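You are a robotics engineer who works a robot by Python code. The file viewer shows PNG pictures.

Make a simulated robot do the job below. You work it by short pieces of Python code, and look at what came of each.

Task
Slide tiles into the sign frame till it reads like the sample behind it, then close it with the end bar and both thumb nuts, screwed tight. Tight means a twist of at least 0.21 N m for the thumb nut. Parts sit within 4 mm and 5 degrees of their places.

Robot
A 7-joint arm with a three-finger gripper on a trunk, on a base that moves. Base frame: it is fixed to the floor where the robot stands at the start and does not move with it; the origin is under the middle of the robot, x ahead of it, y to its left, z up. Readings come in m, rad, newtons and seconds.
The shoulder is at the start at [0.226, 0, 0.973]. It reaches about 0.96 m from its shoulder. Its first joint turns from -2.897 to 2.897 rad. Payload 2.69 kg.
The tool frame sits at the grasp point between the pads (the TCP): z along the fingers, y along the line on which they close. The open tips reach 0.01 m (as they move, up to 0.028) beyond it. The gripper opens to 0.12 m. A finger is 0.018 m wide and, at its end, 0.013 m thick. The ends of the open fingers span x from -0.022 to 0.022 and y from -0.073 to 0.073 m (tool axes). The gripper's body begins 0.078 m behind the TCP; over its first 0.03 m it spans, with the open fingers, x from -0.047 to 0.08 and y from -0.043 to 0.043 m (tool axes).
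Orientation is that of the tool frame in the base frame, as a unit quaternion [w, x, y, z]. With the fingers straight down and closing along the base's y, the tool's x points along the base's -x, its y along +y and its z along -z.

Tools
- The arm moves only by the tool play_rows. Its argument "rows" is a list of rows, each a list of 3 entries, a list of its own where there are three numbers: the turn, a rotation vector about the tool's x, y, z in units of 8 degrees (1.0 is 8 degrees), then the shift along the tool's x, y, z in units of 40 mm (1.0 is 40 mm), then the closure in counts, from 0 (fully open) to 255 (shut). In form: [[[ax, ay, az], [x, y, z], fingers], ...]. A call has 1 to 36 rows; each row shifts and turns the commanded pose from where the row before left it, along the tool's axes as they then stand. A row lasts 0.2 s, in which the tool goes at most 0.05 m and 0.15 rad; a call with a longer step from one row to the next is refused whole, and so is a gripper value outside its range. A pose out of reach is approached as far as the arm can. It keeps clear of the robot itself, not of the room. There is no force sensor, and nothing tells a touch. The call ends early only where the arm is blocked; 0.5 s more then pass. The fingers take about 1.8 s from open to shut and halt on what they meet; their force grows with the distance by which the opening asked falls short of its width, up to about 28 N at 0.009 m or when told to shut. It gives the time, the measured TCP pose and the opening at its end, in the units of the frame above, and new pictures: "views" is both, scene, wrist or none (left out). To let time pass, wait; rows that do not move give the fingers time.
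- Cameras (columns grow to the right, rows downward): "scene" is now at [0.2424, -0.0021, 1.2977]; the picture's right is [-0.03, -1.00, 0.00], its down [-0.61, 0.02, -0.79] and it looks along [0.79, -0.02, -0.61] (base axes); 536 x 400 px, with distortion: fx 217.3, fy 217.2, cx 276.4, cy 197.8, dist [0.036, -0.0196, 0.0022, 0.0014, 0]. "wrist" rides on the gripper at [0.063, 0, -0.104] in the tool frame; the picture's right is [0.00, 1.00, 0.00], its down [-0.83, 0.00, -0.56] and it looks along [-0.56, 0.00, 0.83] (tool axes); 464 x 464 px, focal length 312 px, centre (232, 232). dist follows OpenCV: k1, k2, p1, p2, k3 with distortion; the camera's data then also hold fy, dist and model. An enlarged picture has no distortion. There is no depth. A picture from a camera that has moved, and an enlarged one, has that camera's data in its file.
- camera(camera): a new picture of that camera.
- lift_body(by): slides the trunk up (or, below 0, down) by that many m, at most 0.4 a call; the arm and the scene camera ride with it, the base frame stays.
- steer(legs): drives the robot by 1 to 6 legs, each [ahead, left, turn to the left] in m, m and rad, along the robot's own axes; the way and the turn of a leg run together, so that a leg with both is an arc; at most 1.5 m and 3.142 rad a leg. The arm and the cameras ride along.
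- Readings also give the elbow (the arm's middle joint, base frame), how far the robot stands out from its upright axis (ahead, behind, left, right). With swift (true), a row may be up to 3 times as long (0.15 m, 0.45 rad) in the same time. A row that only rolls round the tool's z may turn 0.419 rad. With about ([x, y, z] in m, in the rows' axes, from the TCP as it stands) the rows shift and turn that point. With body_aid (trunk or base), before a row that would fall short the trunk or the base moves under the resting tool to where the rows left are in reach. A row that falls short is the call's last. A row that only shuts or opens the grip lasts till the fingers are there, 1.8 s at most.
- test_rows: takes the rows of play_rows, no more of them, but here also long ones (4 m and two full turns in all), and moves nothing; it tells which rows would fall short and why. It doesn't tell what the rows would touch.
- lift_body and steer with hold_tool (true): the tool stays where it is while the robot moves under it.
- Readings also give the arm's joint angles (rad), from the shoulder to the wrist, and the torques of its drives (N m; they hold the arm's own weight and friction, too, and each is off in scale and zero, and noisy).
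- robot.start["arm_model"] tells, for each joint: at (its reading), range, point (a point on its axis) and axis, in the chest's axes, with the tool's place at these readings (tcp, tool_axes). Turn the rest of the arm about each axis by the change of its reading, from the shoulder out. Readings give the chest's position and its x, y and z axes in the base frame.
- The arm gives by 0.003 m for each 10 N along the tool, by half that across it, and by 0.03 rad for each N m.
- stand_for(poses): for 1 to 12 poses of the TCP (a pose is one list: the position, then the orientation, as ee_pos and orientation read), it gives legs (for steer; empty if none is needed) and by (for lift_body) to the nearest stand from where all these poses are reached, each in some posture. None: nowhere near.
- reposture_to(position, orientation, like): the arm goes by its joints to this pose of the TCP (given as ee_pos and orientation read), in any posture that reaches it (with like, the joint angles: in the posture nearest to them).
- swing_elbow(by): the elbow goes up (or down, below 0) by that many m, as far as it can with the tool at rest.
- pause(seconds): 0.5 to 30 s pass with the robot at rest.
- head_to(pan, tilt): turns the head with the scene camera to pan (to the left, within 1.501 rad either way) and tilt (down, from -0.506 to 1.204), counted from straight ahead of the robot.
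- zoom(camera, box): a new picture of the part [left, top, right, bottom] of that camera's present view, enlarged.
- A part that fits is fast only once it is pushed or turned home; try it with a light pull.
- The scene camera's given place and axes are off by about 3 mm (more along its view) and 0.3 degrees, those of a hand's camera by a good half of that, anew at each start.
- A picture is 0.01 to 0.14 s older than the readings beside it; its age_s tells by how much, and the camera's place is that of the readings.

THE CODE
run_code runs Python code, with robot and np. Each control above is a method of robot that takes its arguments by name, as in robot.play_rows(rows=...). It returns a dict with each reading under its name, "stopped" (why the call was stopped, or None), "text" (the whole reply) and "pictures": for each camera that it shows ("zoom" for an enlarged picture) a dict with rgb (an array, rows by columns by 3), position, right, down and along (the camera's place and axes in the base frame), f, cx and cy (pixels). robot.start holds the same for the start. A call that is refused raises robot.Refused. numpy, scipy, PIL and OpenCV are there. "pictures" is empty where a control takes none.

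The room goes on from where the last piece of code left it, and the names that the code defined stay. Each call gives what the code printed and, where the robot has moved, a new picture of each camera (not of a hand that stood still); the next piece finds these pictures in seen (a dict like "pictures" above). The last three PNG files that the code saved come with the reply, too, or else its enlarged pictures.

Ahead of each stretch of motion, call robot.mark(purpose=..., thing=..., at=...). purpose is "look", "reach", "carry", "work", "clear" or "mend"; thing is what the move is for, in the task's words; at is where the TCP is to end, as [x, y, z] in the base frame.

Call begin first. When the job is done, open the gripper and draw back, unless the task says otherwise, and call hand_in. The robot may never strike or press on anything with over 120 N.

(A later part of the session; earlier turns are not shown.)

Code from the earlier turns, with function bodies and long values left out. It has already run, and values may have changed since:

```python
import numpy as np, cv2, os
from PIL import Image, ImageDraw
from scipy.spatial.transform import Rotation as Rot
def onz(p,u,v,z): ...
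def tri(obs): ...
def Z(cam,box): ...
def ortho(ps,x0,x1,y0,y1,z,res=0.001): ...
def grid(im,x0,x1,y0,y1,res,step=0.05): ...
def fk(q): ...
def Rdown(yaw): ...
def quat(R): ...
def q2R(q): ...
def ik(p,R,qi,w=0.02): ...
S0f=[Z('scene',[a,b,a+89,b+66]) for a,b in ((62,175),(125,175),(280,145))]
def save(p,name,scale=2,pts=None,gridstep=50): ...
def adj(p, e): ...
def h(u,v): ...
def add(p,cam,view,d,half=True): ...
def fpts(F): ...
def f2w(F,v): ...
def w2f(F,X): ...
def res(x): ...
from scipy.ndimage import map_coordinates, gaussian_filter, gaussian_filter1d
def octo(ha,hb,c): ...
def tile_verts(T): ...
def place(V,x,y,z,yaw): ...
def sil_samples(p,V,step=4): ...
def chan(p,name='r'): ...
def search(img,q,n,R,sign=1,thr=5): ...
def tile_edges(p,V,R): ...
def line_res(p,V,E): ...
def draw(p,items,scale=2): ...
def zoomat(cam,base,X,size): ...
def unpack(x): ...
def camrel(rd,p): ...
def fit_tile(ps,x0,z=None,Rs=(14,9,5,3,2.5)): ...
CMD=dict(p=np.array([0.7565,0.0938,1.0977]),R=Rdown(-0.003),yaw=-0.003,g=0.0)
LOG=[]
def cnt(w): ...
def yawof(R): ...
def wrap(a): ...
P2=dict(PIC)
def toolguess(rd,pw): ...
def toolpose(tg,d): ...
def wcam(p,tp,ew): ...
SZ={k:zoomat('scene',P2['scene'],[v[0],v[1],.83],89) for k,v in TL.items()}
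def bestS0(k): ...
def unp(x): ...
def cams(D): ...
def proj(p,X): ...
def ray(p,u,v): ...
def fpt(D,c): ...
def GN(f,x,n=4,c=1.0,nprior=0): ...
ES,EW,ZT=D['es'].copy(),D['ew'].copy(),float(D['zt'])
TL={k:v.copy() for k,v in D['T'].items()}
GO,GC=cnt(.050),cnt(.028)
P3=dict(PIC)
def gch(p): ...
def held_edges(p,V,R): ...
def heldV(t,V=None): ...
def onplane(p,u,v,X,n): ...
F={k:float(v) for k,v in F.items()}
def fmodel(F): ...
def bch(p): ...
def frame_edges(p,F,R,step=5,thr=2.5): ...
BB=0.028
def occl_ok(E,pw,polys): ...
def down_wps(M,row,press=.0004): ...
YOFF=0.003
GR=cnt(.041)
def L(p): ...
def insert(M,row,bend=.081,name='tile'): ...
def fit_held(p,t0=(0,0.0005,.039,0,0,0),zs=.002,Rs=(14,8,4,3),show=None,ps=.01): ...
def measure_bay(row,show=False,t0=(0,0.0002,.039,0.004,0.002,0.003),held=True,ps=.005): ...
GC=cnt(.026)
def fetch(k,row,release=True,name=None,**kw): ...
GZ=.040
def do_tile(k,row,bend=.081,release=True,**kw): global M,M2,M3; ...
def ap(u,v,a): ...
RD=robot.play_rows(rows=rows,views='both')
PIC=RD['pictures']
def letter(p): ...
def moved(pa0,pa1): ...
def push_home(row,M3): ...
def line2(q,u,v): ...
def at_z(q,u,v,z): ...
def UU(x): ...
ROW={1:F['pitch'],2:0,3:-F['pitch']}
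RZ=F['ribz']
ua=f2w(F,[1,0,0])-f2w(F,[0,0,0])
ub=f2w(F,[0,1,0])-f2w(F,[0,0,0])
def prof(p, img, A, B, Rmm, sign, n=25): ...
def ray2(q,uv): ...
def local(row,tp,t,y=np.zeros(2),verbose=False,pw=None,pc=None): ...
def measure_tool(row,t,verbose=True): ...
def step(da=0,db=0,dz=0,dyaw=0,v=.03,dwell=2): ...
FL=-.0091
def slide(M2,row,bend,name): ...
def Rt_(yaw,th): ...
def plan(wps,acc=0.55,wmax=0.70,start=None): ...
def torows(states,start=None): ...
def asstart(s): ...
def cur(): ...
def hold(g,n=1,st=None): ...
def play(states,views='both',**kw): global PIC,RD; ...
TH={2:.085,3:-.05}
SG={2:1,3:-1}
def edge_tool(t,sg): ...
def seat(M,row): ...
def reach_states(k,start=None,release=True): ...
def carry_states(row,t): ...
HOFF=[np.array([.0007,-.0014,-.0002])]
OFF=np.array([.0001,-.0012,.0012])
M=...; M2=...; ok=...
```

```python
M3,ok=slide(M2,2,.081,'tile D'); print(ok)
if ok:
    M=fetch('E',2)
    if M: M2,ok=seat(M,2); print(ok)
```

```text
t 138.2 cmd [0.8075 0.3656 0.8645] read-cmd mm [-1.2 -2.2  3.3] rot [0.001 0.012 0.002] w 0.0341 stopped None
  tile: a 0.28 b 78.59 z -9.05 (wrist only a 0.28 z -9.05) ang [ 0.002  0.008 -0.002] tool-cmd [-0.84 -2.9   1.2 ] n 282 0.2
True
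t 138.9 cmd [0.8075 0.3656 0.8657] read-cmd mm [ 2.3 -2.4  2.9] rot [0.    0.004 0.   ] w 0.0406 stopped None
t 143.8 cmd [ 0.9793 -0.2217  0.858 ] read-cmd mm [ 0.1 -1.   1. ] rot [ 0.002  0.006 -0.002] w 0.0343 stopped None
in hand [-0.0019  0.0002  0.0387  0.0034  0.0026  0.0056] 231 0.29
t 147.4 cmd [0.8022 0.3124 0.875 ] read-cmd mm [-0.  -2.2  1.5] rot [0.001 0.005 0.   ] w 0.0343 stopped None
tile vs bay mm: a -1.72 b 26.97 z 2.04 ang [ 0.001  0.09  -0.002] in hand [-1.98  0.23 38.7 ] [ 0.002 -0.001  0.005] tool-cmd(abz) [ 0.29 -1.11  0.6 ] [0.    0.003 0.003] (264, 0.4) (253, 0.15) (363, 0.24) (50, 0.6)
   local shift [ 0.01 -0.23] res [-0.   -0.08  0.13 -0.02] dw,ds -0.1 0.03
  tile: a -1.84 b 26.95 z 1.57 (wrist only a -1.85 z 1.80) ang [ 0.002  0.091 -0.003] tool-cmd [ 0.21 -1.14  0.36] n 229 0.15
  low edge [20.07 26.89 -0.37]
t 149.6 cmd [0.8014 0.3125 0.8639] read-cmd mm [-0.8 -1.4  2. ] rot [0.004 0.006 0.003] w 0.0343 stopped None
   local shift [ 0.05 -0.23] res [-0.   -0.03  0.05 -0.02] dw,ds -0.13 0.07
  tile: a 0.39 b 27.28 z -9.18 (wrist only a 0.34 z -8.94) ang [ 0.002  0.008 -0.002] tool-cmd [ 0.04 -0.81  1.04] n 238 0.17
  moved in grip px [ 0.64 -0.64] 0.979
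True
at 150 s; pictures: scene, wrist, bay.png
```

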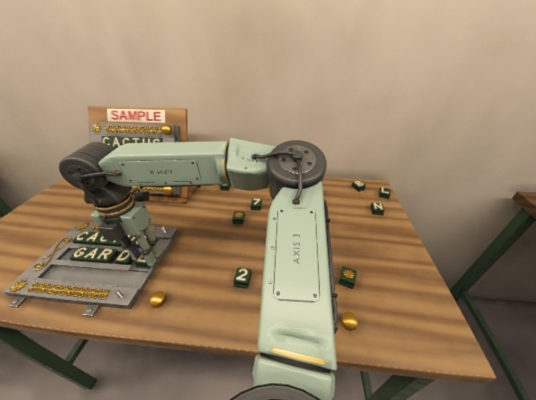

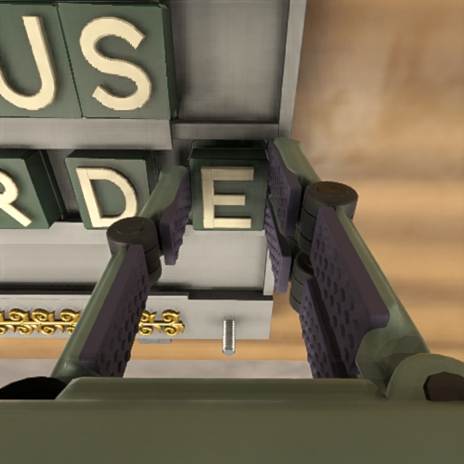

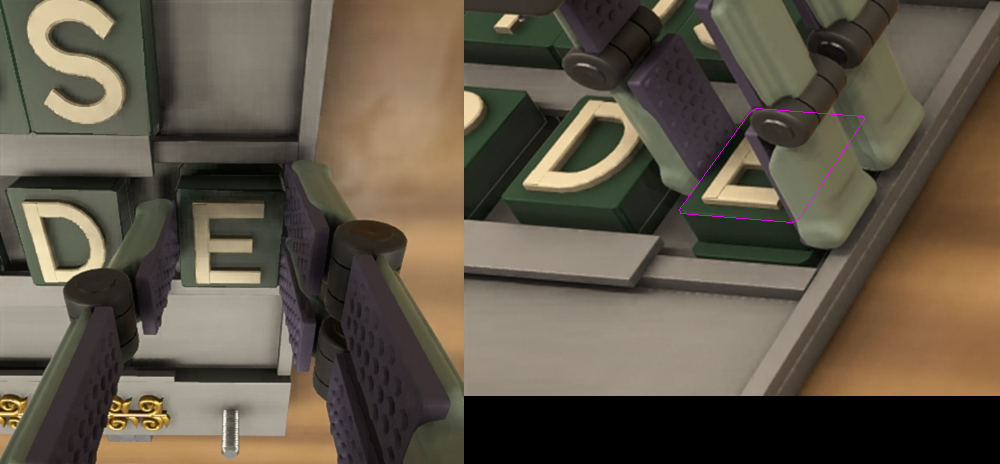

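```python
M3,ok=slide(M2,2,.080,'tile E'); print(ok)
if ok:
    TL['N'][0]-=.001
    M=fetch('N',2)
    if M: M2,ok=seat(M,2); print(ok)
```

```text
t 151.1 cmd [0.8082 0.3648 0.8639] read-cmd mm [-0.6 -1.6  1.8] rot [-0.002  0.006 -0.001] w 0.0343 stopped None
  tile: a 0.30 b 79.73 z -9.10 (wrist only a 0.30 z -9.10) ang [-0.001  0.005 -0.003] tool-cmd [-0.07 -0.99  0.9 ] n 274 0.17
True
t 151.9 cmd [0.8082 0.3648 0.8651] read-cmd mm [ 0.9 -1.5  1.9] rot [ 0.     0.006 -0.001] w 0.0403 stopped None
t 157.0 cmd [ 0.9784 -0.3536  0.858 ] read-cmd mm [-1.8 -2.9 -0.2] rot [ 0.004  0.004 -0.002] w 0.034 stopped None
in hand [-0.0002  0.0002  0.0382  0.0018  0.0033  0.0045] 239 0.28
t 161.2 cmd [0.8009 0.3126 0.8744] read-cmd mm [0. 0. 3.] rot [ 0.003  0.005 -0.002] w 0.034 stopped None
tile vs bay mm: a -0.81 b 28.01 z 2.61 ang [ 0.003  0.087 -0.002] in hand [-0.18  0.23 38.21] [ 0.001 -0.     0.004] tool-cmd(abz) [ 0.67 -0.17  1.49] [0.002 0.001 0.003] (248, 0.41) (226, 0.19) (369, 0.25) (52, 0.33)
   local shift [ 0.05 -0.31] res [-0.   -0.07  0.13 -0.03] dw,ds -0.17 0.01
  tile: a -0.85 b 28.00 z 2.15 (wrist only a -0.90 z 2.46) ang [ 0.004  0.088 -0.002] tool-cmd [ 0.6  -0.18  1.34] n 221 0.19
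  low edge [21.05 27.96  0.29]
t 163.3 cmd [0.7991 0.3128 0.8625] read-cmd mm [ 0.2 -0.1  3.8] rot [0.003 0.008 0.001] w 0.034 stopped None
   local shift [ 0.04 -0.07] res [-0.   -0.06  0.04  0.01] dw,ds -0.06 0.07
  tile: a 0.40 b 27.99 z -9.32 (wrist only a 0.36 z -9.25) ang [ 0.003  0.007 -0.002] tool-cmd [ 0.55 -0.17  1.69] n 232 0.16
  moved in grip px [ 1.67 -0.93] 0.989
True
at 163 s; pictures: scene, wrist, bay.png
```

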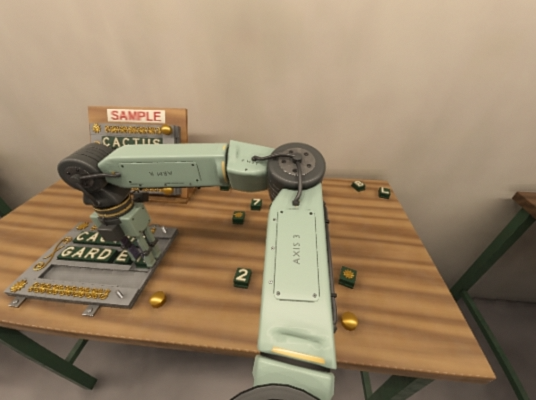

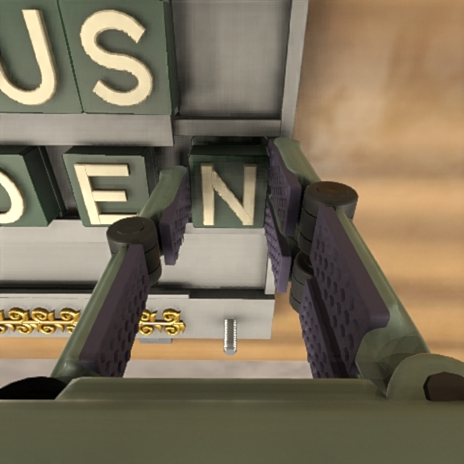

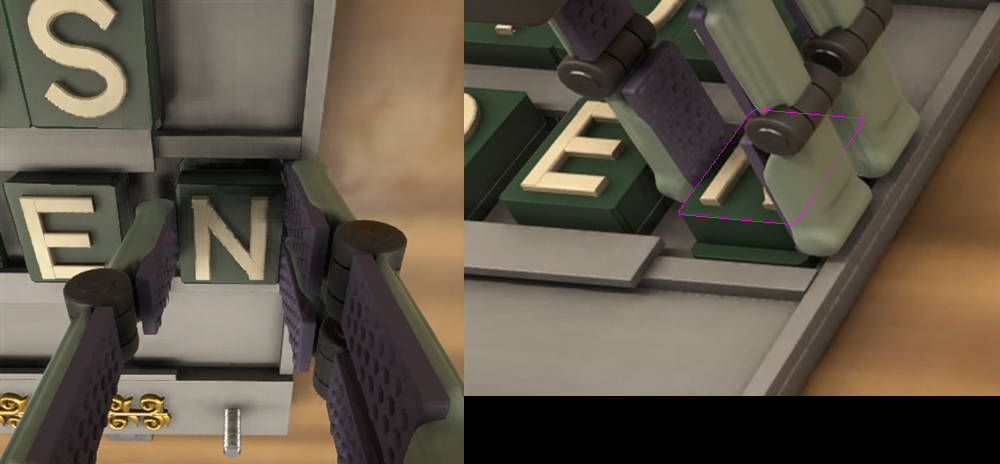

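```python
u1=Z('wrist',[50,10,200,160]); save(u1,'u1.png'); qw=wcam(u1,M2['tp'],EW)
def edge_b(q,a0,a1,b,z,sign,R=2.5,ch=None):
    img=q['rgb'].astype(float).mean(2) if ch is None else q['rgb'][...,ch].astype(float)
    bs=b+np.arange(-R,R+.001,.05)*1e-3; v=[]
    for bb in bs:
        uv=proj(q,f2w(F,np.linspace([a0,bb,z],[a1,bb,z],25))); v.append(map_coordinates(img,[uv[:,1],uv[:,0]],order=1).mean())
    g=gaussian_filter1d(np.array(v),2,order=1)*sign; return round(bs[np.argmax(g)]*1e3,2),round(g.max(),2)
print('S top right edge',edge_b(qw,ROW[1]-.015,ROW[1]+.005,.048,.009,1),'lip end',edge_b(qw,.021,.031,.052,0,1))
```

```text
S top right edge (np.float64(49.55), np.float64(5.35)) lip end (np.float64(52.1), np.float64(8.56))
at 163 s; pictures: u1.png
```

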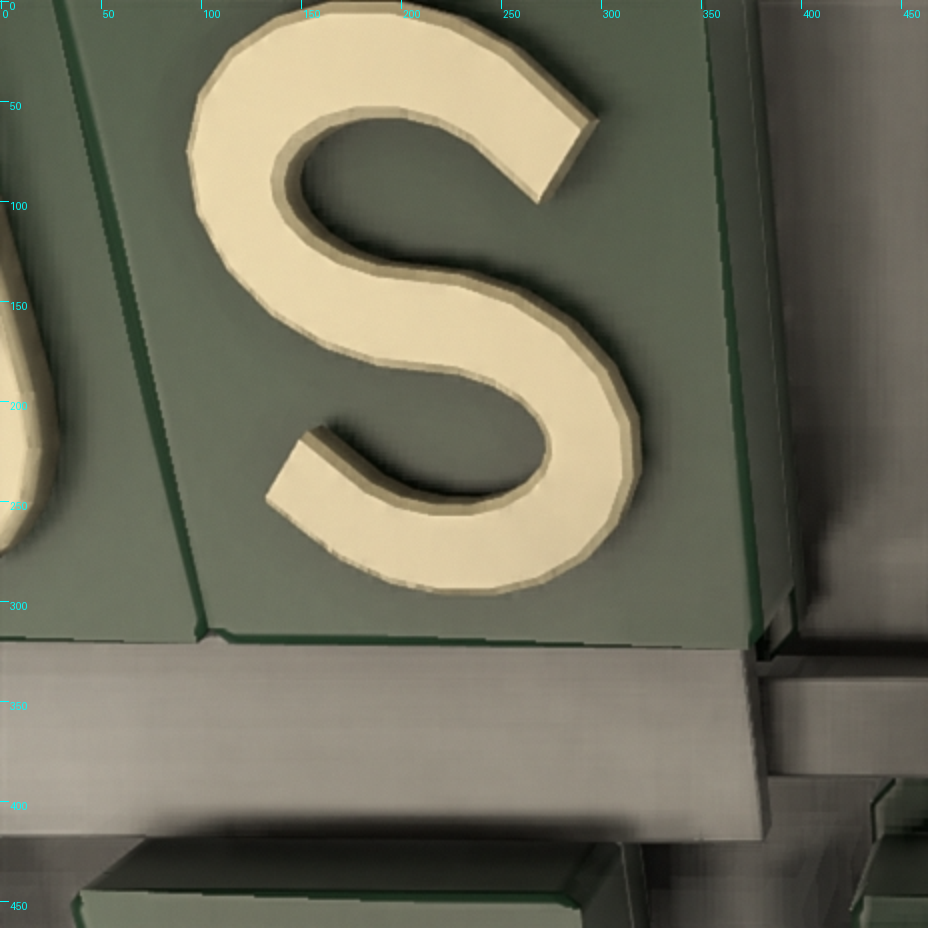

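```python
def push_home(row,M3):
    off=w2f(F,M3['tp'][0])-w2f(F,CMD['p']); zt=.0285+.0015-.0004; right=M3['c'][1]-.017
    P=lambda b,z:f2w(F,[ROW[row]-off[0],b,z])
    s0=cur(); s0[2]+=.0012; s0[4]=GR; b0=w2f(F,CMD['p'])[1]; b1=right-.005-.0335+.0005
    S=hold(GR,1,s0)+plan([dict(p=P(b0,zt+.017),r=.005,v=.1),dict(p=P(b1,zt+.017),r=.005,v=.14),dict(p=P(b1,zt),v=.08)],start=asstart(s0))
    robot.mark(purpose='reach',thing='last tile of the row',at=L(S[-1][:3])); play(S,views='none')
    tgt=P(.0488-.0335+.0007-min(off[1],-.0012),zt); st=plan([dict(p=tgt,v=.03)])
    robot.mark(purpose='work',thing='row of tiles',at=L(tgt)); play(st+hold(GR,1,st[-1]))
    M4=measure_tool(row,M3['t']); qw=wcam(Z('wrist',[50,80,250,280]),M4['tp'],EW)
    print('right edge',edge_b(qw,ROW[row]+.009,ROW[row]+.016,.048,.009,1,R=4))
    return M4
M3,ok=slide(M2,2,.046,'tile N'); print(ok)
if ok:
    M4=push_home(2,M3)
    save(zoomat('scene',PIC['scene'],f2w(F,[ROW[2],.14,0]),120),'row.png',gridstep=0)
```

```text
t 164.2 cmd [0.8014 0.3307 0.8625] read-cmd mm [ 1.4 -1.8  4.7] rot [ 0.001  0.008 -0.001] w 0.034 stopped None
  tile: a 0.42 b 43.60 z -9.00 (wrist only a 0.42 z -9.00) ang [ 0.001  0.007 -0.002] tool-cmd [ 0.68 -2.48  1.94] n 246 0.21
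True
t 165.9 cmd [0.7931 0.2735 0.8648] read-cmd mm [ 1.1 -2.3  1.7] rot [ 0.001  0.008 -0.001] w 0.0405 stopped None
t 167.3 cmd [0.7969 0.3032 0.8648] read-cmd mm [-0.  -1.6  3.3] rot [ 0.001  0.008 -0.003] w 0.0405 stopped None
  tile: a -0.43 b 16.16 z -7.48 (wrist only a -0.43 z -7.48) ang [-0.     0.007 -0.002] tool-cmd [ 0.7  -2.01  1.12] n 256 0.16
right edge (np.float64(48.95), np.float64(7.88))
at 167 s; pictures: scene, wrist, bay.png, row.png
```

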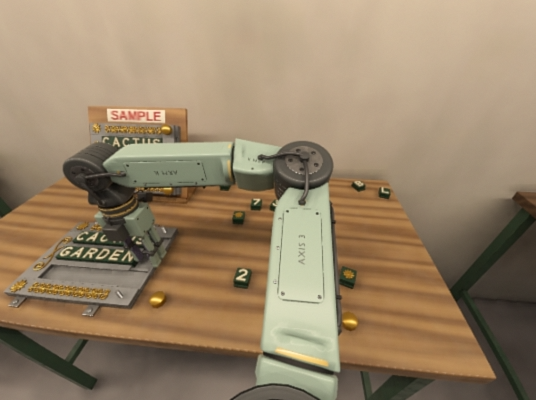

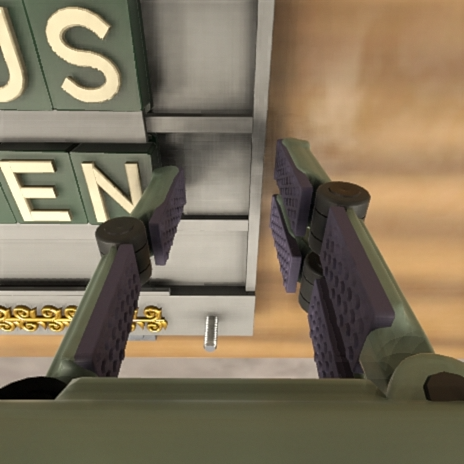

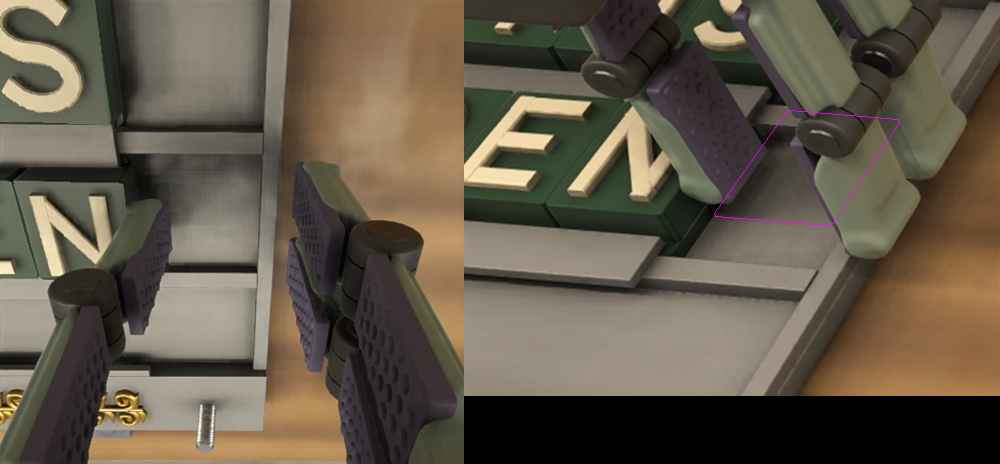

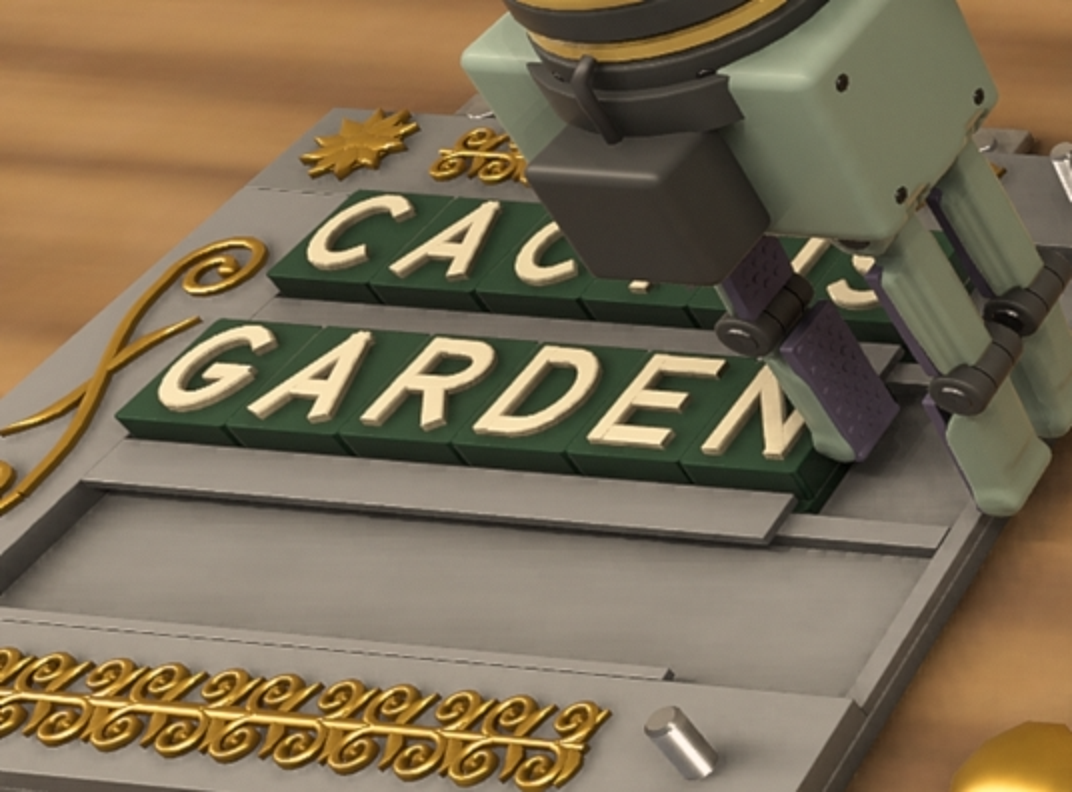

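```python
OFF=np.array([.0001,-.0012,.0008])
M=fetch('X1',3,release=False)
if M: M2,ok=seat(M,3); print(ok)
```

```text
t 170.7 cmd [0.9537 0.0973 0.8584] read-cmd mm [ 2.7 -1.6  1.5] rot [-0.002  0.004 -0.001] w 0.0339 stopped None
in hand [-0.002   0.0002  0.0395  0.0025  0.001   0.0037] 210 0.26
t 173.3 cmd [0.7481 0.3194 0.8783] read-cmd mm [1.7 0.8 1.5] rot [ 0.001  0.002 -0.004] w 0.0339 stopped None
tile vs bay mm: a 3.04 b 27.65 z 3.31 ang [ 0.003 -0.051 -0.005] in hand [-2.06  0.2  39.6 ] [0.003 0.002 0.004] tool-cmd(abz) [ 2.28 -0.37 -0.09] [-0.     0.001  0.   ] (243, 0.44) (204, 0.3) (339, 0.12) (56, 0.5)
   local shift [0.19 1.24] res [ 0.    0.04 -0.07  0.03] dw,ds 0.12 -0.07
  tile: a 2.91 b 27.58 z 3.93 (wrist only a 2.72 z 2.69) ang [ 0.003 -0.05  -0.005] tool-cmd [ 1.99 -0.45 -0.71] n 187 0.16
  low edge [-19.1   27.7    2.57]
t 175.6 cmd [0.7466 0.3197 0.8646] read-cmd mm [ 2.1 -1.7  2.4] rot [ 0.002  0.004 -0.005] w 0.0339 stopped None
   local shift [0.29 0.65] res [-0.   -0.06  0.06] dw,ds -0.09 0.03
  tile: a -0.53 b 27.89 z -8.93 (wrist only a -0.82 z -9.57) ang [ 0.004 -0.    -0.003] tool-cmd [ 1.93 -0.29  0.6 ] n 188 0.18
  moved in grip px [ 0.58 -0.56] 0.973
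True
at 176 s; pictures: scene, wrist, bay.png
```

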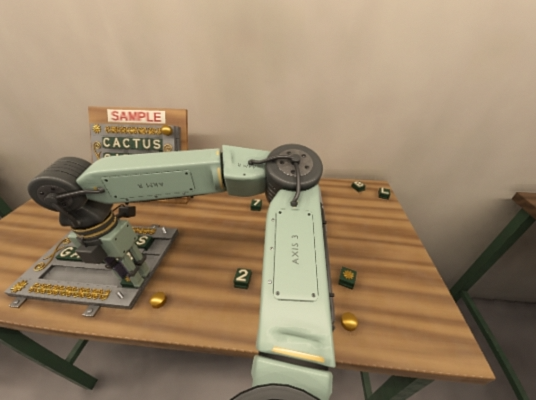

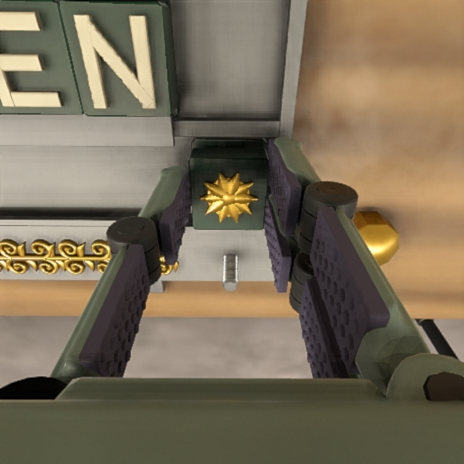

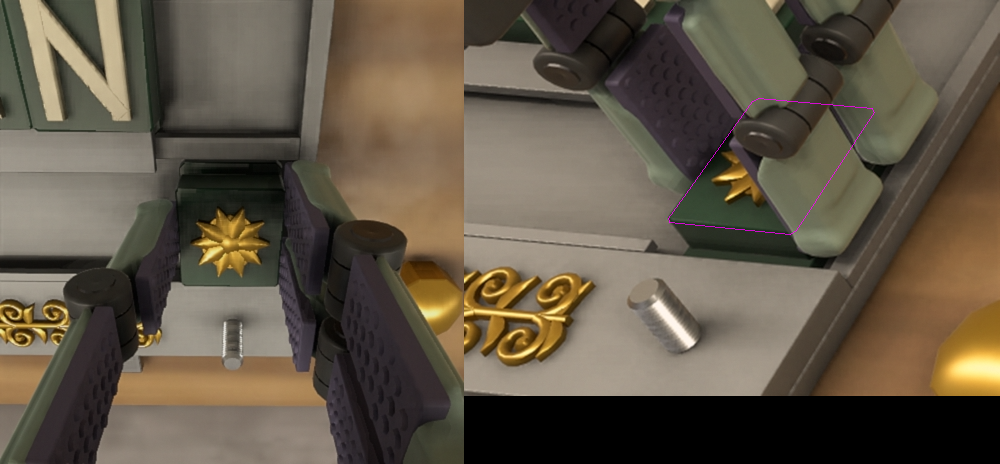

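```python
M3,ok=slide(M2,3,.081,'tile star'); print(ok)
if ok:
    M=fetch('4',3)
    if M: M2,ok=seat(M,3); print(ok)
```

```text
t 177.2 cmd [0.7542 0.3722 0.8644] read-cmd mm [ 1.2 -1.7  3.6] rot [0.    0.004 0.003] w 0.0339 stopped None
  tile: a -0.37 b 79.77 z -9.41 (wrist only a -0.37 z -9.41) ang [0.001 0.    0.005] tool-cmd [ 1.62 -1.38  0.96] n 212 0.21
True
t 177.9 cmd [0.7542 0.3722 0.8656] read-cmd mm [ 1.8 -1.2  2.6] rot [0.    0.006 0.003] w 0.0404 stopped None
t 181.8 cmd [ 0.8489 -0.0368  0.8584] read-cmd mm [ 1.  -1.7  1.1] rot [ 0.002  0.002 -0.005] w 0.0341 stopped None
in hand [-0.001   0.0002  0.0401 -0.0004  0.0014  0.0085] 220 0.23
t 184.7 cmd [0.7467 0.3197 0.8788] read-cmd mm [1.9 0.2 1.3] rot [-0.002  0.006 -0.002] w 0.0341 stopped None
tile vs bay mm: a 1.80 b 27.80 z 4.17 ang [-0.003 -0.046 -0.007] in hand [-1.11  0.18 40.28] [0.002 0.    0.007] tool-cmd(abz) [ 1.63 -0.18  0.84] [-0.004  0.005  0.001] (246, 0.41) (196, 0.22) (338, 0.19) (44, 0.46)
   local shift [0.2  0.81] res [ 0.    0.03 -0.06  0.03] dw,ds None -0.09
  tile: a 1.78 b 27.69 z 4.37 (wrist only a 1.58 z 3.56) ang [-0.002 -0.044 -0.007] tool-cmd [ 1.48 -0.33  0.23] n 190 0.12
  low edge [-20.24  27.85   3.24]
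t 186.9 cmd [0.7464 0.3199 0.8646] read-cmd mm [ 1.5 -0.5  1.5] rot [0.    0.004 0.001] w 0.0341 stopped None
   local shift [0.23 0.76] res [-0.   -0.07  0.07] dw,ds -0.01 -0.04
  tile: a -0.36 b 27.92 z -8.90 (wrist only a -0.59 z -9.66) ang [0.001 0.002 0.001] tool-cmd [ 1.48 -0.37  1.25] n 182 0.12
  moved in grip px [-0.19 -0.1 ] 0.994
True
at 187 s; pictures: scene, wrist, bay.png
```

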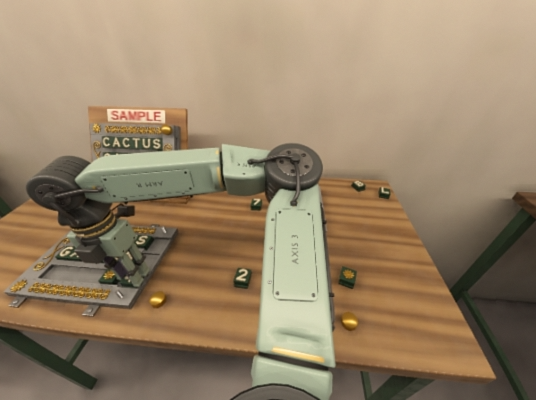

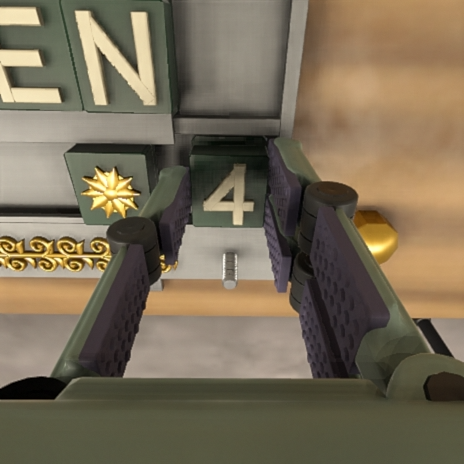

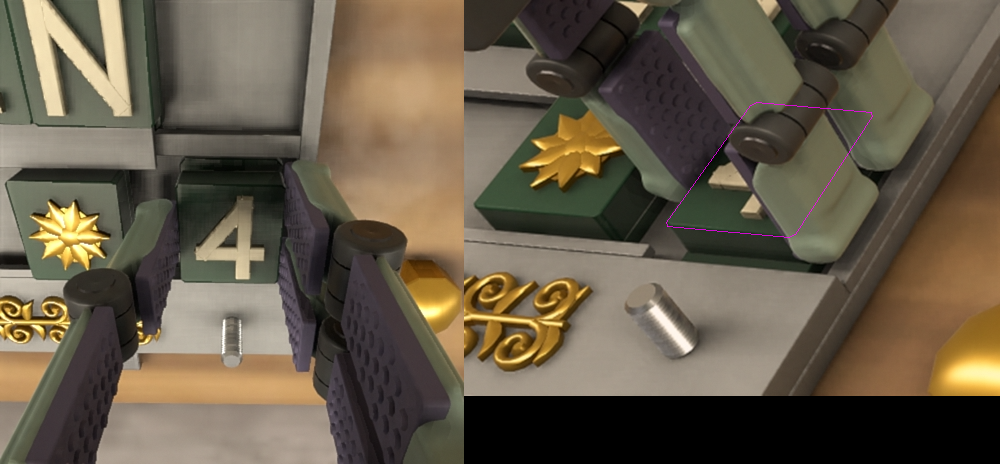

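```python
OFF=np.array([.0008,-.0012,.0010])
M3,ok=slide(M2,3,.081,'tile 4'); print(ok)
if ok:
    M=fetch('2',3)
    if M: M2,ok=seat(M,3); print(ok)
```

```text
t 188.5 cmd [0.7538 0.3724 0.8646] read-cmd mm [ 1.1 -2.5  4.2] rot [-0.002  0.004  0.002] w 0.0341 stopped None
  tile: a 0.10 b 79.29 z -9.48 (wrist only a 0.10 z -9.48) ang [-0.001  0.002 -0.001] tool-cmd [ 1.53 -2.    1.43] n 212 0.15
True
t 189.2 cmd [0.7538 0.3724 0.8658] read-cmd mm [ 1.2 -2.2  3.4] rot [0.002 0.004 0.002] w 0.0403 stopped None
t 192.5 cmd [0.7428 0.0668 0.8582] read-cmd mm [ 0.5 -2.2  0.5] rot [-0.004  0.004  0.003] w 0.0338 stopped None
in hand [0.0001 0.0001 0.0396 0.0049 0.0024 0.0028] 225 0.3
t 194.7 cmd [0.7446 0.3198 0.8781] read-cmd mm [-0.1 -0.3  2.1] rot [0.004 0.006 0.001] w 0.0338 stopped None
tile vs bay mm: a 0.56 b 28.29 z 5.71 ang [ 0.005 -0.046 -0.003] in hand [ 0.05  0.16 39.7 ] [0.004 0.001 0.003] tool-cmd(abz) [1.29 0.15 2.5 ] [0.002 0.005 0.001] (247, 0.36) (197, 0.2) (322, 0.2) (42, 0.36)
   local shift [0.22 0.33] res [ 0.    0.07 -0.09  0.01] dw,ds -0.15 -0.04
  tile: a 0.64 b 28.21 z 5.57 (wrist only a 0.41 z 5.25) ang [ 0.006 -0.045 -0.003] tool-cmd [1.19 0.05 2.03] n 198 0.15
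  low edge [-21.38  28.27   4.52]
t 197.0 cmd [0.7454 0.3197 0.8626] read-cmd mm [ 1.3 -0.3  4.8] rot [-0.002  0.002  0.001] w 0.0338 stopped None
   local shift [0.13 0.85] res [-0.   -0.05  0.05] dw,ds 0.11 -0.07
  tile: a -0.57 b 27.89 z -8.77 (wrist only a -0.70 z -9.62) ang [ 0.001 -0.    -0.001] tool-cmd [ 1.04 -0.06  2.68] n 186 0.13
  moved in grip px [ 0.3  -0.01] 0.99
True
at 197 s; pictures: scene, wrist, bay.png
```

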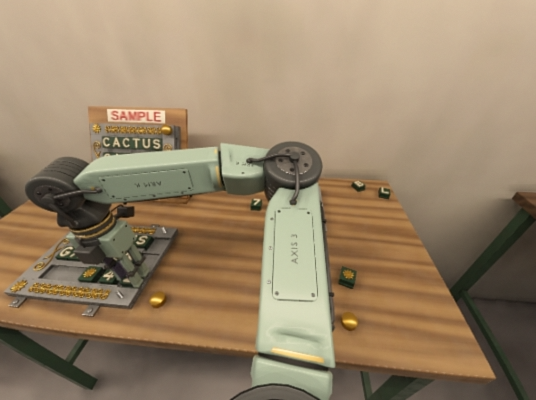

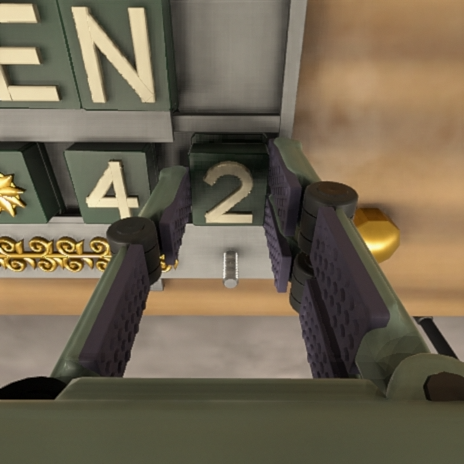

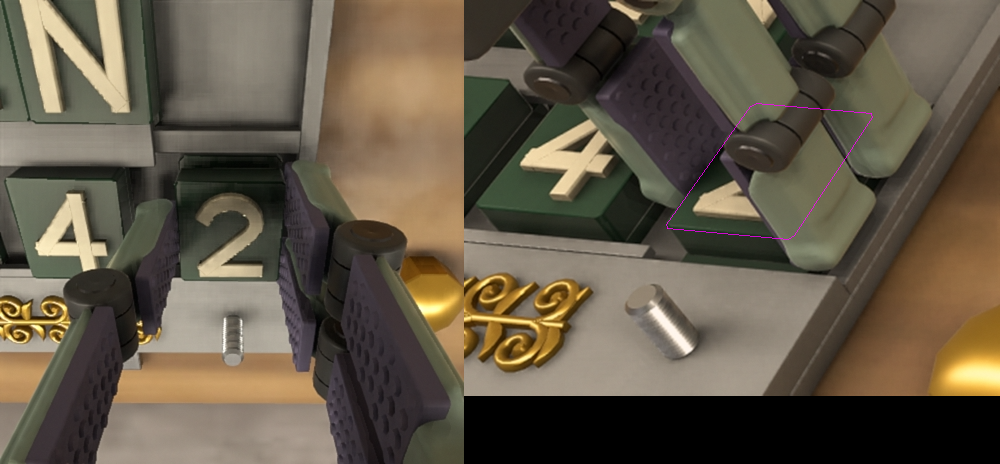

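```python
M3,ok=slide(M2,3,.081,'tile 2'); print(ok)
if ok:
    M=fetch('7',3)
    if M: M2,ok=seat(M,3); print(ok)
```

```text
t 198.7 cmd [0.7531 0.3723 0.8626] read-cmd mm [ 0.6 -2.3  5.3] rot [-0.004  0.002 -0.002] w 0.0338 stopped None
  tile: a -0.40 b 79.05 z -9.39 (wrist only a -0.40 z -9.39) ang [-0.     0.    -0.005] tool-cmd [ 0.56 -1.98  2.91] n 209 0.22
True
t 199.4 cmd [0.7531 0.3723 0.8638] read-cmd mm [ 0.3 -1.8  3.5] rot [-0.004  0.002 -0.   ] w 0.0403 stopped None
t 203.6 cmd [1.0153 0.044  0.8582] read-cmd mm [ 1.  -1.2  1.2] rot [ 0.006  0.006 -0.003] w 0.0339 stopped None
in hand [-0.0006  0.0002  0.0401 -0.0001  0.0029  0.0034] 237 0.26
t 206.6 cmd [0.7453 0.3198 0.8786] read-cmd mm [ 0.7 -2.9  3. ] rot [-0.     0.01   0.001] w 0.0339 stopped None
tile vs bay mm: a 0.32 b 25.86 z 4.79 ang [-0.    -0.044 -0.003] in hand [-0.66  0.19 40.19] [0.003 0.002 0.003] tool-cmd(abz) [ 1.18 -2.13  1.6 ] [-0.002  0.008  0.001] (256, 0.43) (197, 0.21) (309, 0.24) (42, 0.55)
   local shift [-0.11  1.09] res [-0.    0.02 -0.05  0.03] dw,ds 0.38 -0.05
  tile: a 0.02 b 25.79 z 5.33 (wrist only a 0.13 z 4.25) ang [ 0.    -0.043 -0.003] tool-cmd [ 1.05 -2.22  1.05] n 197 0.16
  low edge [-21.94  25.86   4.18]
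t 209.4 cmd [0.7469 0.3213 0.8634] read-cmd mm [ 0.7 -1.9  3.6] rot [0.    0.004 0.001] w 0.0339 stopped None
   local shift [0.19 0.6 ] res [-0.   -0.08  0.09] dw,ds -0.01 -0.08
  tile: a -0.58 b 28.94 z -8.99 (wrist only a -0.77 z -9.59) ang [ 0.002  0.003 -0.002] tool-cmd [ 0.59 -0.86  2.38] n 188 0.1
  moved in grip px [0.25 0.01] 0.966
True
at 209 s; pictures: scene, wrist, bay.png
```

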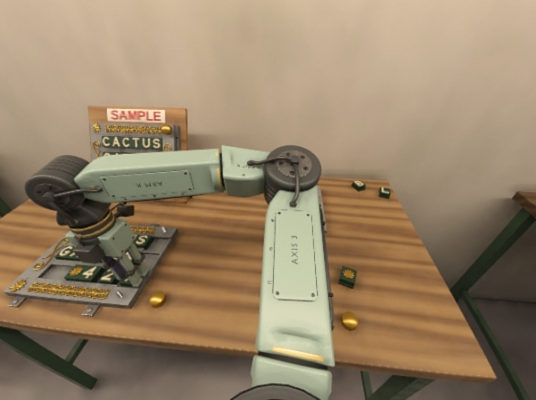

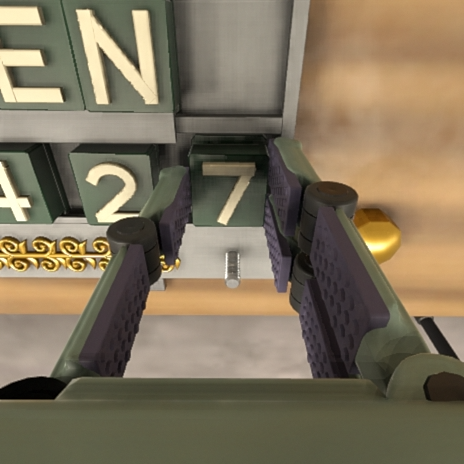

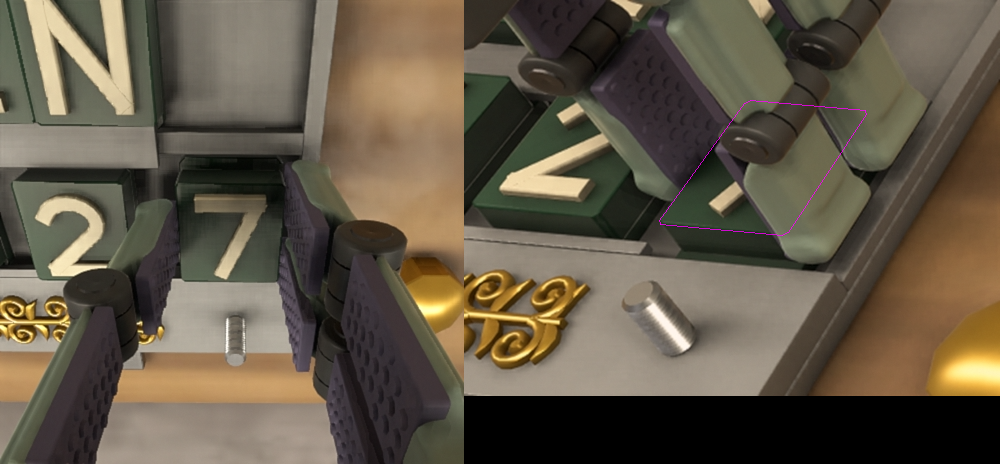

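```python
M3,ok=slide(M2,3,.081,'tile 7'); print(ok)
if ok:
    M=fetch('3',3)
    if M: M2,ok=seat(M,3); print(ok)
```

```text
t 211.0 cmd [0.7544 0.3728 0.8634] read-cmd mm [-1.3 -1.   4.3] rot [-0.002  0.004 -0.001] w 0.0339 stopped None
  tile: a -0.57 b 79.75 z -9.22 (wrist only a -0.57 z -9.22) ang [ 0.     0.002 -0.004] tool-cmd [-0.06 -2.04  2.75] n 226 0.18
True
t 211.8 cmd [0.7544 0.3728 0.8646] read-cmd mm [-0.4 -1.1  4.3] rot [-0.002  0.004 -0.001] w 0.0407 stopped None
t 216.0 cmd [ 1.0052 -0.0245  0.8582] read-cmd mm [0.4 0.5 1.7] rot [ 0.     0.008 -0.004] w 0.0339 stopped None
in hand [-0.      0.0002  0.0401  0.0058  0.0029 -0.0002] 248 0.21
t 219.2 cmd [0.7451 0.3199 0.8778] read-cmd mm [-0.3 -1.   3. ] rot [-0.004  0.006  0.002] w 0.0339 stopped None
tile vs bay mm: a -0.30 b 26.74 z 5.17 ang [-0.    -0.048  0.   ] in hand [-0.18  0.14 40.23] [0.005 0.001 0.001] tool-cmd(abz) [ 0.09 -1.24  2.76] [-0.005  0.004  0.002] (258, 0.37) (197, 0.2) (310, 0.2) (43, 0.37)
   local shift [0.24 0.39] res [ 0.    0.02 -0.05  0.03] dw,ds -0.15 -0.05
  tile: a -0.24 b 26.65 z 4.99 (wrist only a -0.49 z 4.60) ang [ 0.    -0.046  0.   ] tool-cmd [-0.02 -1.36  2.2 ] n 197 0.13
  low edge [-22.27  26.65   3.9 ]
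t 221.9 cmd [0.7468 0.3196 0.863 ] read-cmd mm [-0.2 -0.6  3.9] rot [-0.002  0.006 -0.001] w 0.0339 stopped None
   local shift [0.23 0.63] res [-0.   -0.08  0.08] dw,ds -0.04 -0.08
  tile: a -0.10 b 27.79 z -9.11 (wrist only a -0.33 z -9.74) ang [ 0.003  0.004 -0.001] tool-cmd [ 0.45 -0.32  2.75] n 179 0.09
  moved in grip px [0.36 0.  ] 0.989
True
at 222 s; pictures: scene, wrist, bay.png
```

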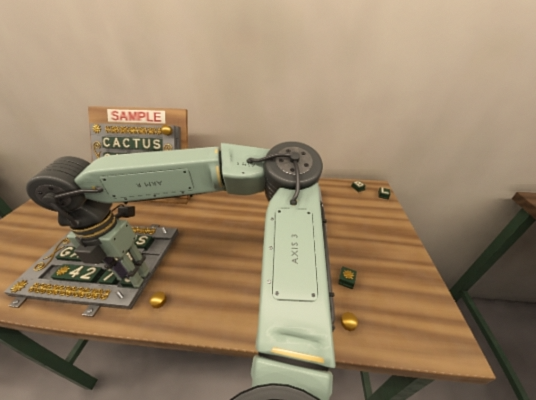

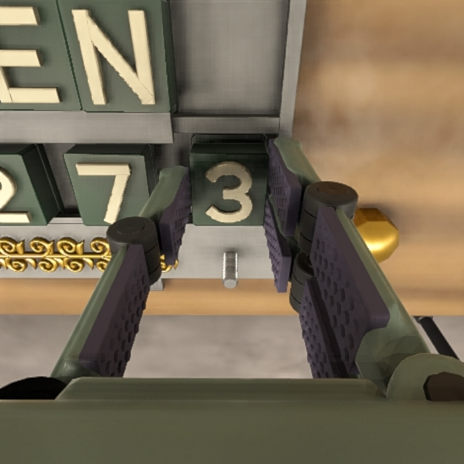

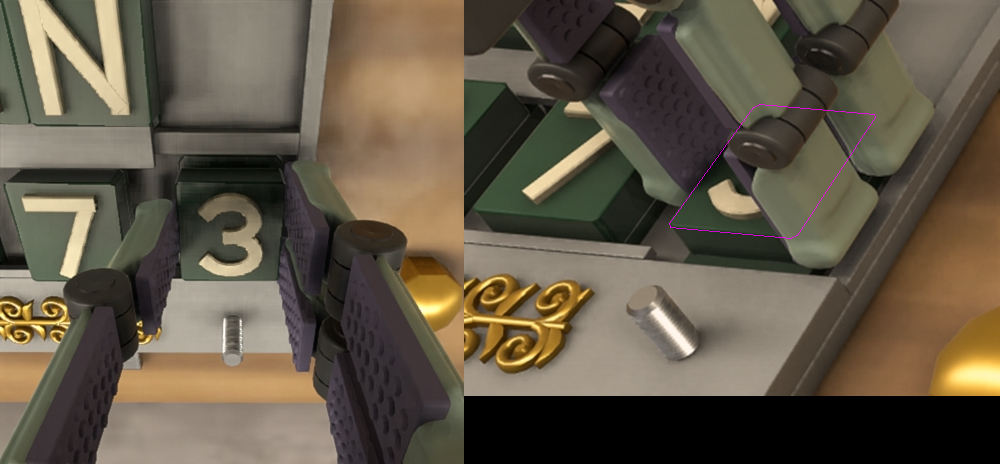

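```python
M3,ok=slide(M2,3,.080,'tile 3'); print(ok)
if ok:
    HOFF.append(np.array([.0002,-.001,.002])); OFF=np.array([.0004,-.0010,.0014])
    M=fetch('X2',3)
    if M: M2,ok=seat(M,3); print(ok)
```

```text
t 223.5 cmd [0.754  0.3714 0.863 ] read-cmd mm [-0.4 -1.4  4.4] rot [-0.004  0.006 -0.002] w 0.0339 stopped None
  tile: a 0.02 b 77.91 z -9.52 (wrist only a 0.02 z -9.52) ang [ 0.     0.004 -0.002] tool-cmd [ 0.39 -2.31  2.97] n 227 0.17
True
t 224.1 cmd [0.754  0.3714 0.8642] read-cmd mm [ 0.2 -1.7  2.3] rot [-0.004  0.006 -0.002] w 0.0402 stopped None
t 228.7 cmd [ 0.736  -0.1833  0.8578] read-cmd mm [-0.2 -1.9  1.7] rot [0.003 0.005 0.002] w 0.0336 stopped None
in hand [-0.0011  0.0001  0.041   0.0052  0.0022  0.0027] 254 0.25
t 232.2 cmd [0.7473 0.3206 0.8784] read-cmd mm [-0.3 -1.7  1.7] rot [-0.     0.006  0.003] w 0.0336 stopped None
tile vs bay mm: a 0.10 b 27.67 z 2.29 ang [ 0.003 -0.049 -0.003] in hand [-1.22  0.15 41.24] [0.004 0.002 0.002] tool-cmd(abz) [-0.62 -1.4   0.35] [-0.001  0.003  0.   ] (244, 0.38) (202, 0.2) (298, 0.2) (21, 0.88)
   local shift [0.21 0.45] res [ 0.    0.03 -0.06  0.02] dw,ds -0.1 -0.05
  tile: a 0.19 b 27.61 z 2.38 (wrist only a -0.02 z 1.93) ang [ 0.003 -0.048 -0.003] tool-cmd [-0.69 -1.49 -0.01] n 201 0.14
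  low edge [-21.82  27.67   1.23]
t 234.9 cmd [0.7486 0.3204 0.8662] read-cmd mm [-0.2 -1.1  3.7] rot [0.002 0.002 0.003] w 0.0336 stopped None
   local shift [0.18 0.66] res [-0.   -0.02  0.02] dw,ds 0.02 -0.07
  tile: a 0.32 b 28.05 z -7.70 (wrist only a 0.14 z -8.36) ang [ 0.007 -0.001  0.001] tool-cmd [ 0.1  -1.22  1.93] n 179 0.12
  moved in grip px [ 0.29 -0.52] 0.973
False
at 235 s; pictures: scene, wrist, bay.png
```

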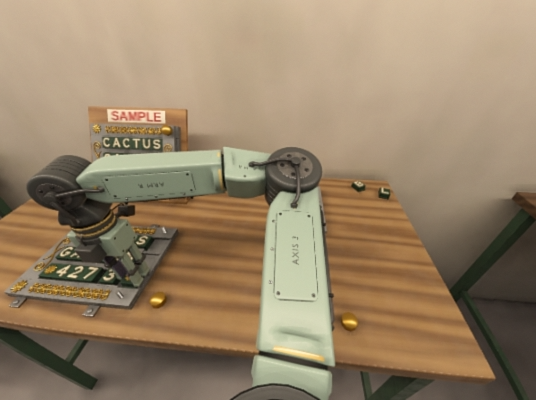

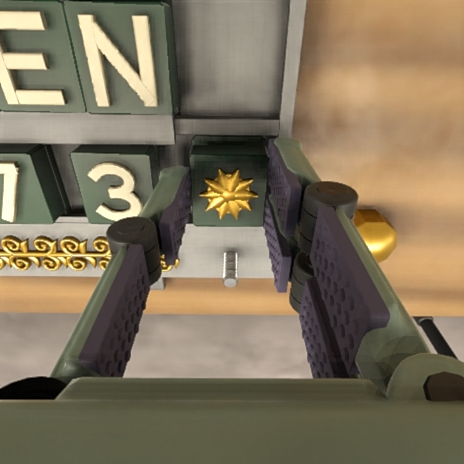

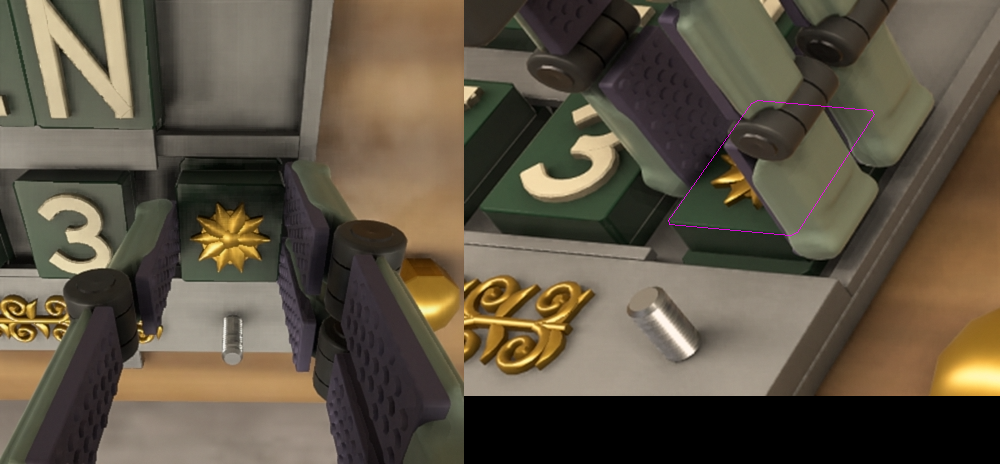

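```python
pa0=M2['pa']; step(dz=-.0021,da=-.0003); M2=measure_tool(3,M2['t']); mv,cc=moved(pa0,M2['pa']); print(mv)
if M2['c'][2]<FL+.0006 and np.abs(mv).max()<1.5:
    M3,ok=slide(M2,3,.046,'tile star'); print(ok)
    if ok:
        M4=push_home(3,M3)
        save(zoomat('scene',PIC['scene'],f2w(F,[ROW[2],.14,0]),140),'row.png',gridstep=0)
```

```text
t 235.6 cmd [0.7483 0.3204 0.8641] read-cmd mm [-0.6 -0.4  4.1] rot [0.002 0.002 0.003] w 0.0336 stopped None
   local shift [0.22 0.75] res [-0.   -0.07  0.07] dw,ds 0.0 -0.07
  tile: a -0.25 b 28.01 z -8.86 (wrist only a -0.47 z -9.61) ang [ 0.006 -0.001  0.001] tool-cmd [-0.22 -1.19  2.78] n 186 0.11
[0.0221 0.0005]
t 236.6 cmd [0.7512 0.3382 0.8641] read-cmd mm [-0.5 -2.7  4.3] rot [0.    0.006 0.001] w 0.0336 stopped None
  tile: a 0.24 b 45.24 z -9.63 (wrist only a 0.24 z -9.63) ang [ 0.003  0.003 -0.001] tool-cmd [ 0.13 -1.84  2.75] n 205 0.2
True
t 238.3 cmd [0.7421 0.2818 0.8648] read-cmd mm [ 0.1 -0.6  3.1] rot [0.    0.006 0.001] w 0.0404 stopped None
t 239.7 cmd [0.7457 0.3092 0.8648] read-cmd mm [ 0.1 -1.   2.5] rot [-0.002  0.006  0.001] w 0.0404 stopped None
  tile: a -1.25 b 16.37 z -10.67 (wrist only a -1.25 z -10.67) ang [0.001 0.003 0.001] tool-cmd [ 0.33 -1.18  0.97] n 185 0.15
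right edge (np.float64(49.0), np.float64(6.41))
at 240 s; pictures: scene, wrist, bay.png, row.png
```

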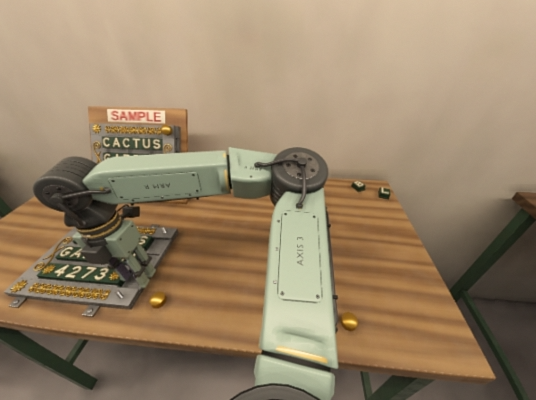

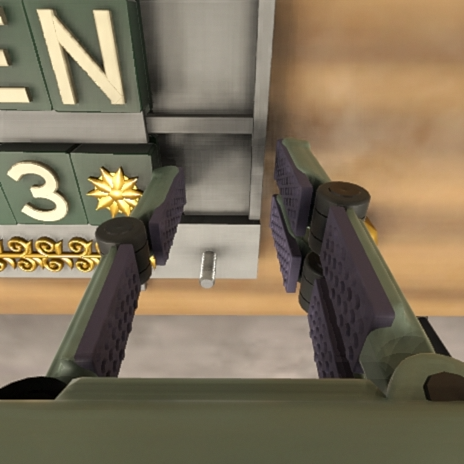

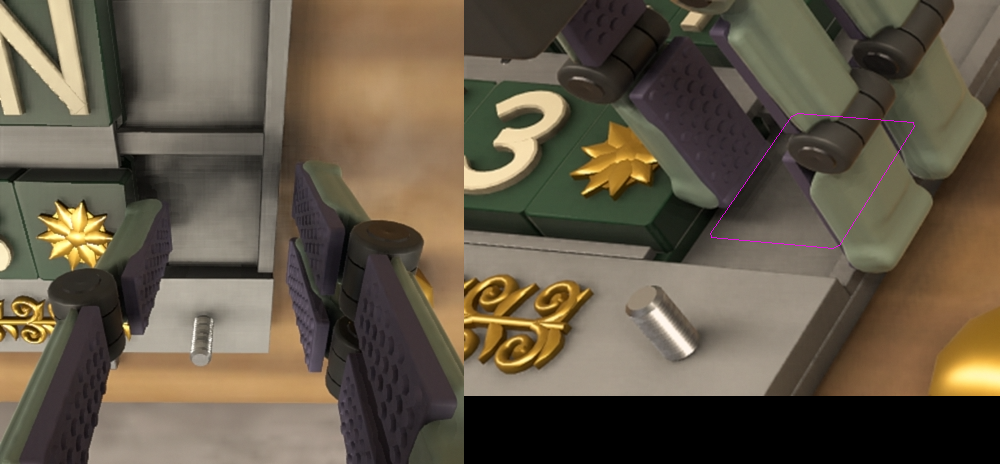

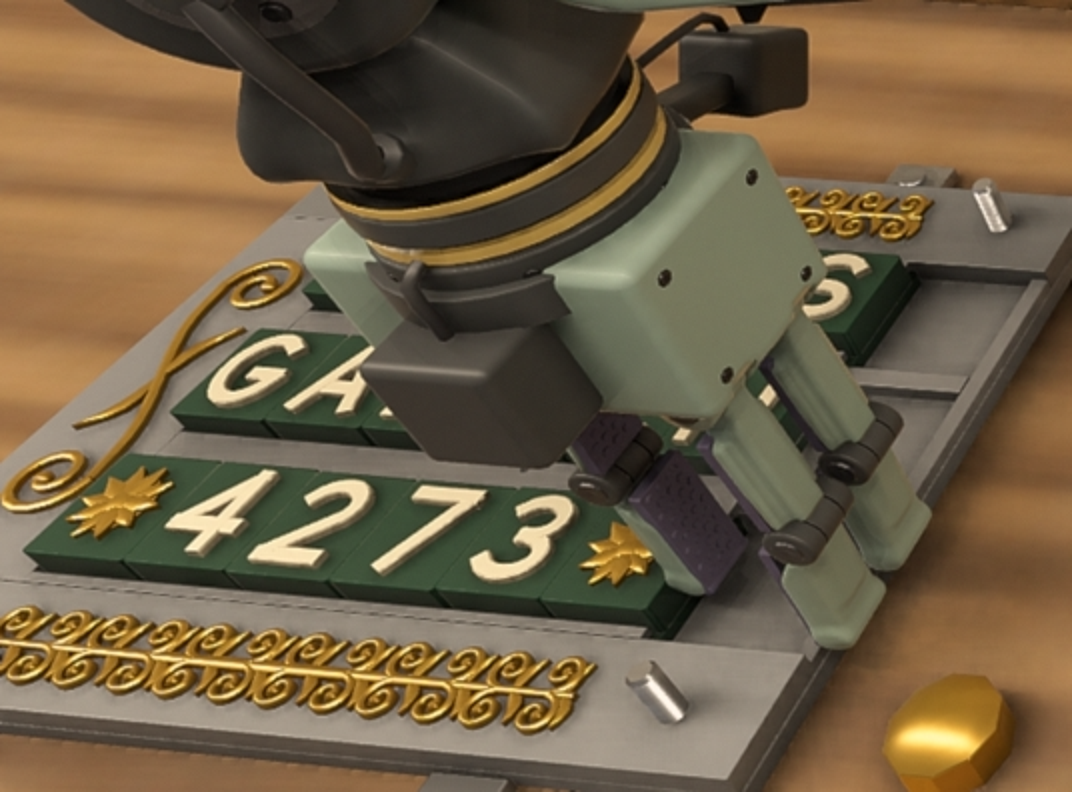

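```python
save(SZ['E'],'k1.png'); save(S0f[2],'k2.png')
Image.fromarray(np.concatenate([P2['wrist']['rgb'][:200,:150],P3['wrist']['rgb'][:200,:150]],1)).resize((1200,800),Image.BICUBIC).save('k3.png')
```

```text
at 240 s; pictures: k1.png, k2.png, k3.png
```

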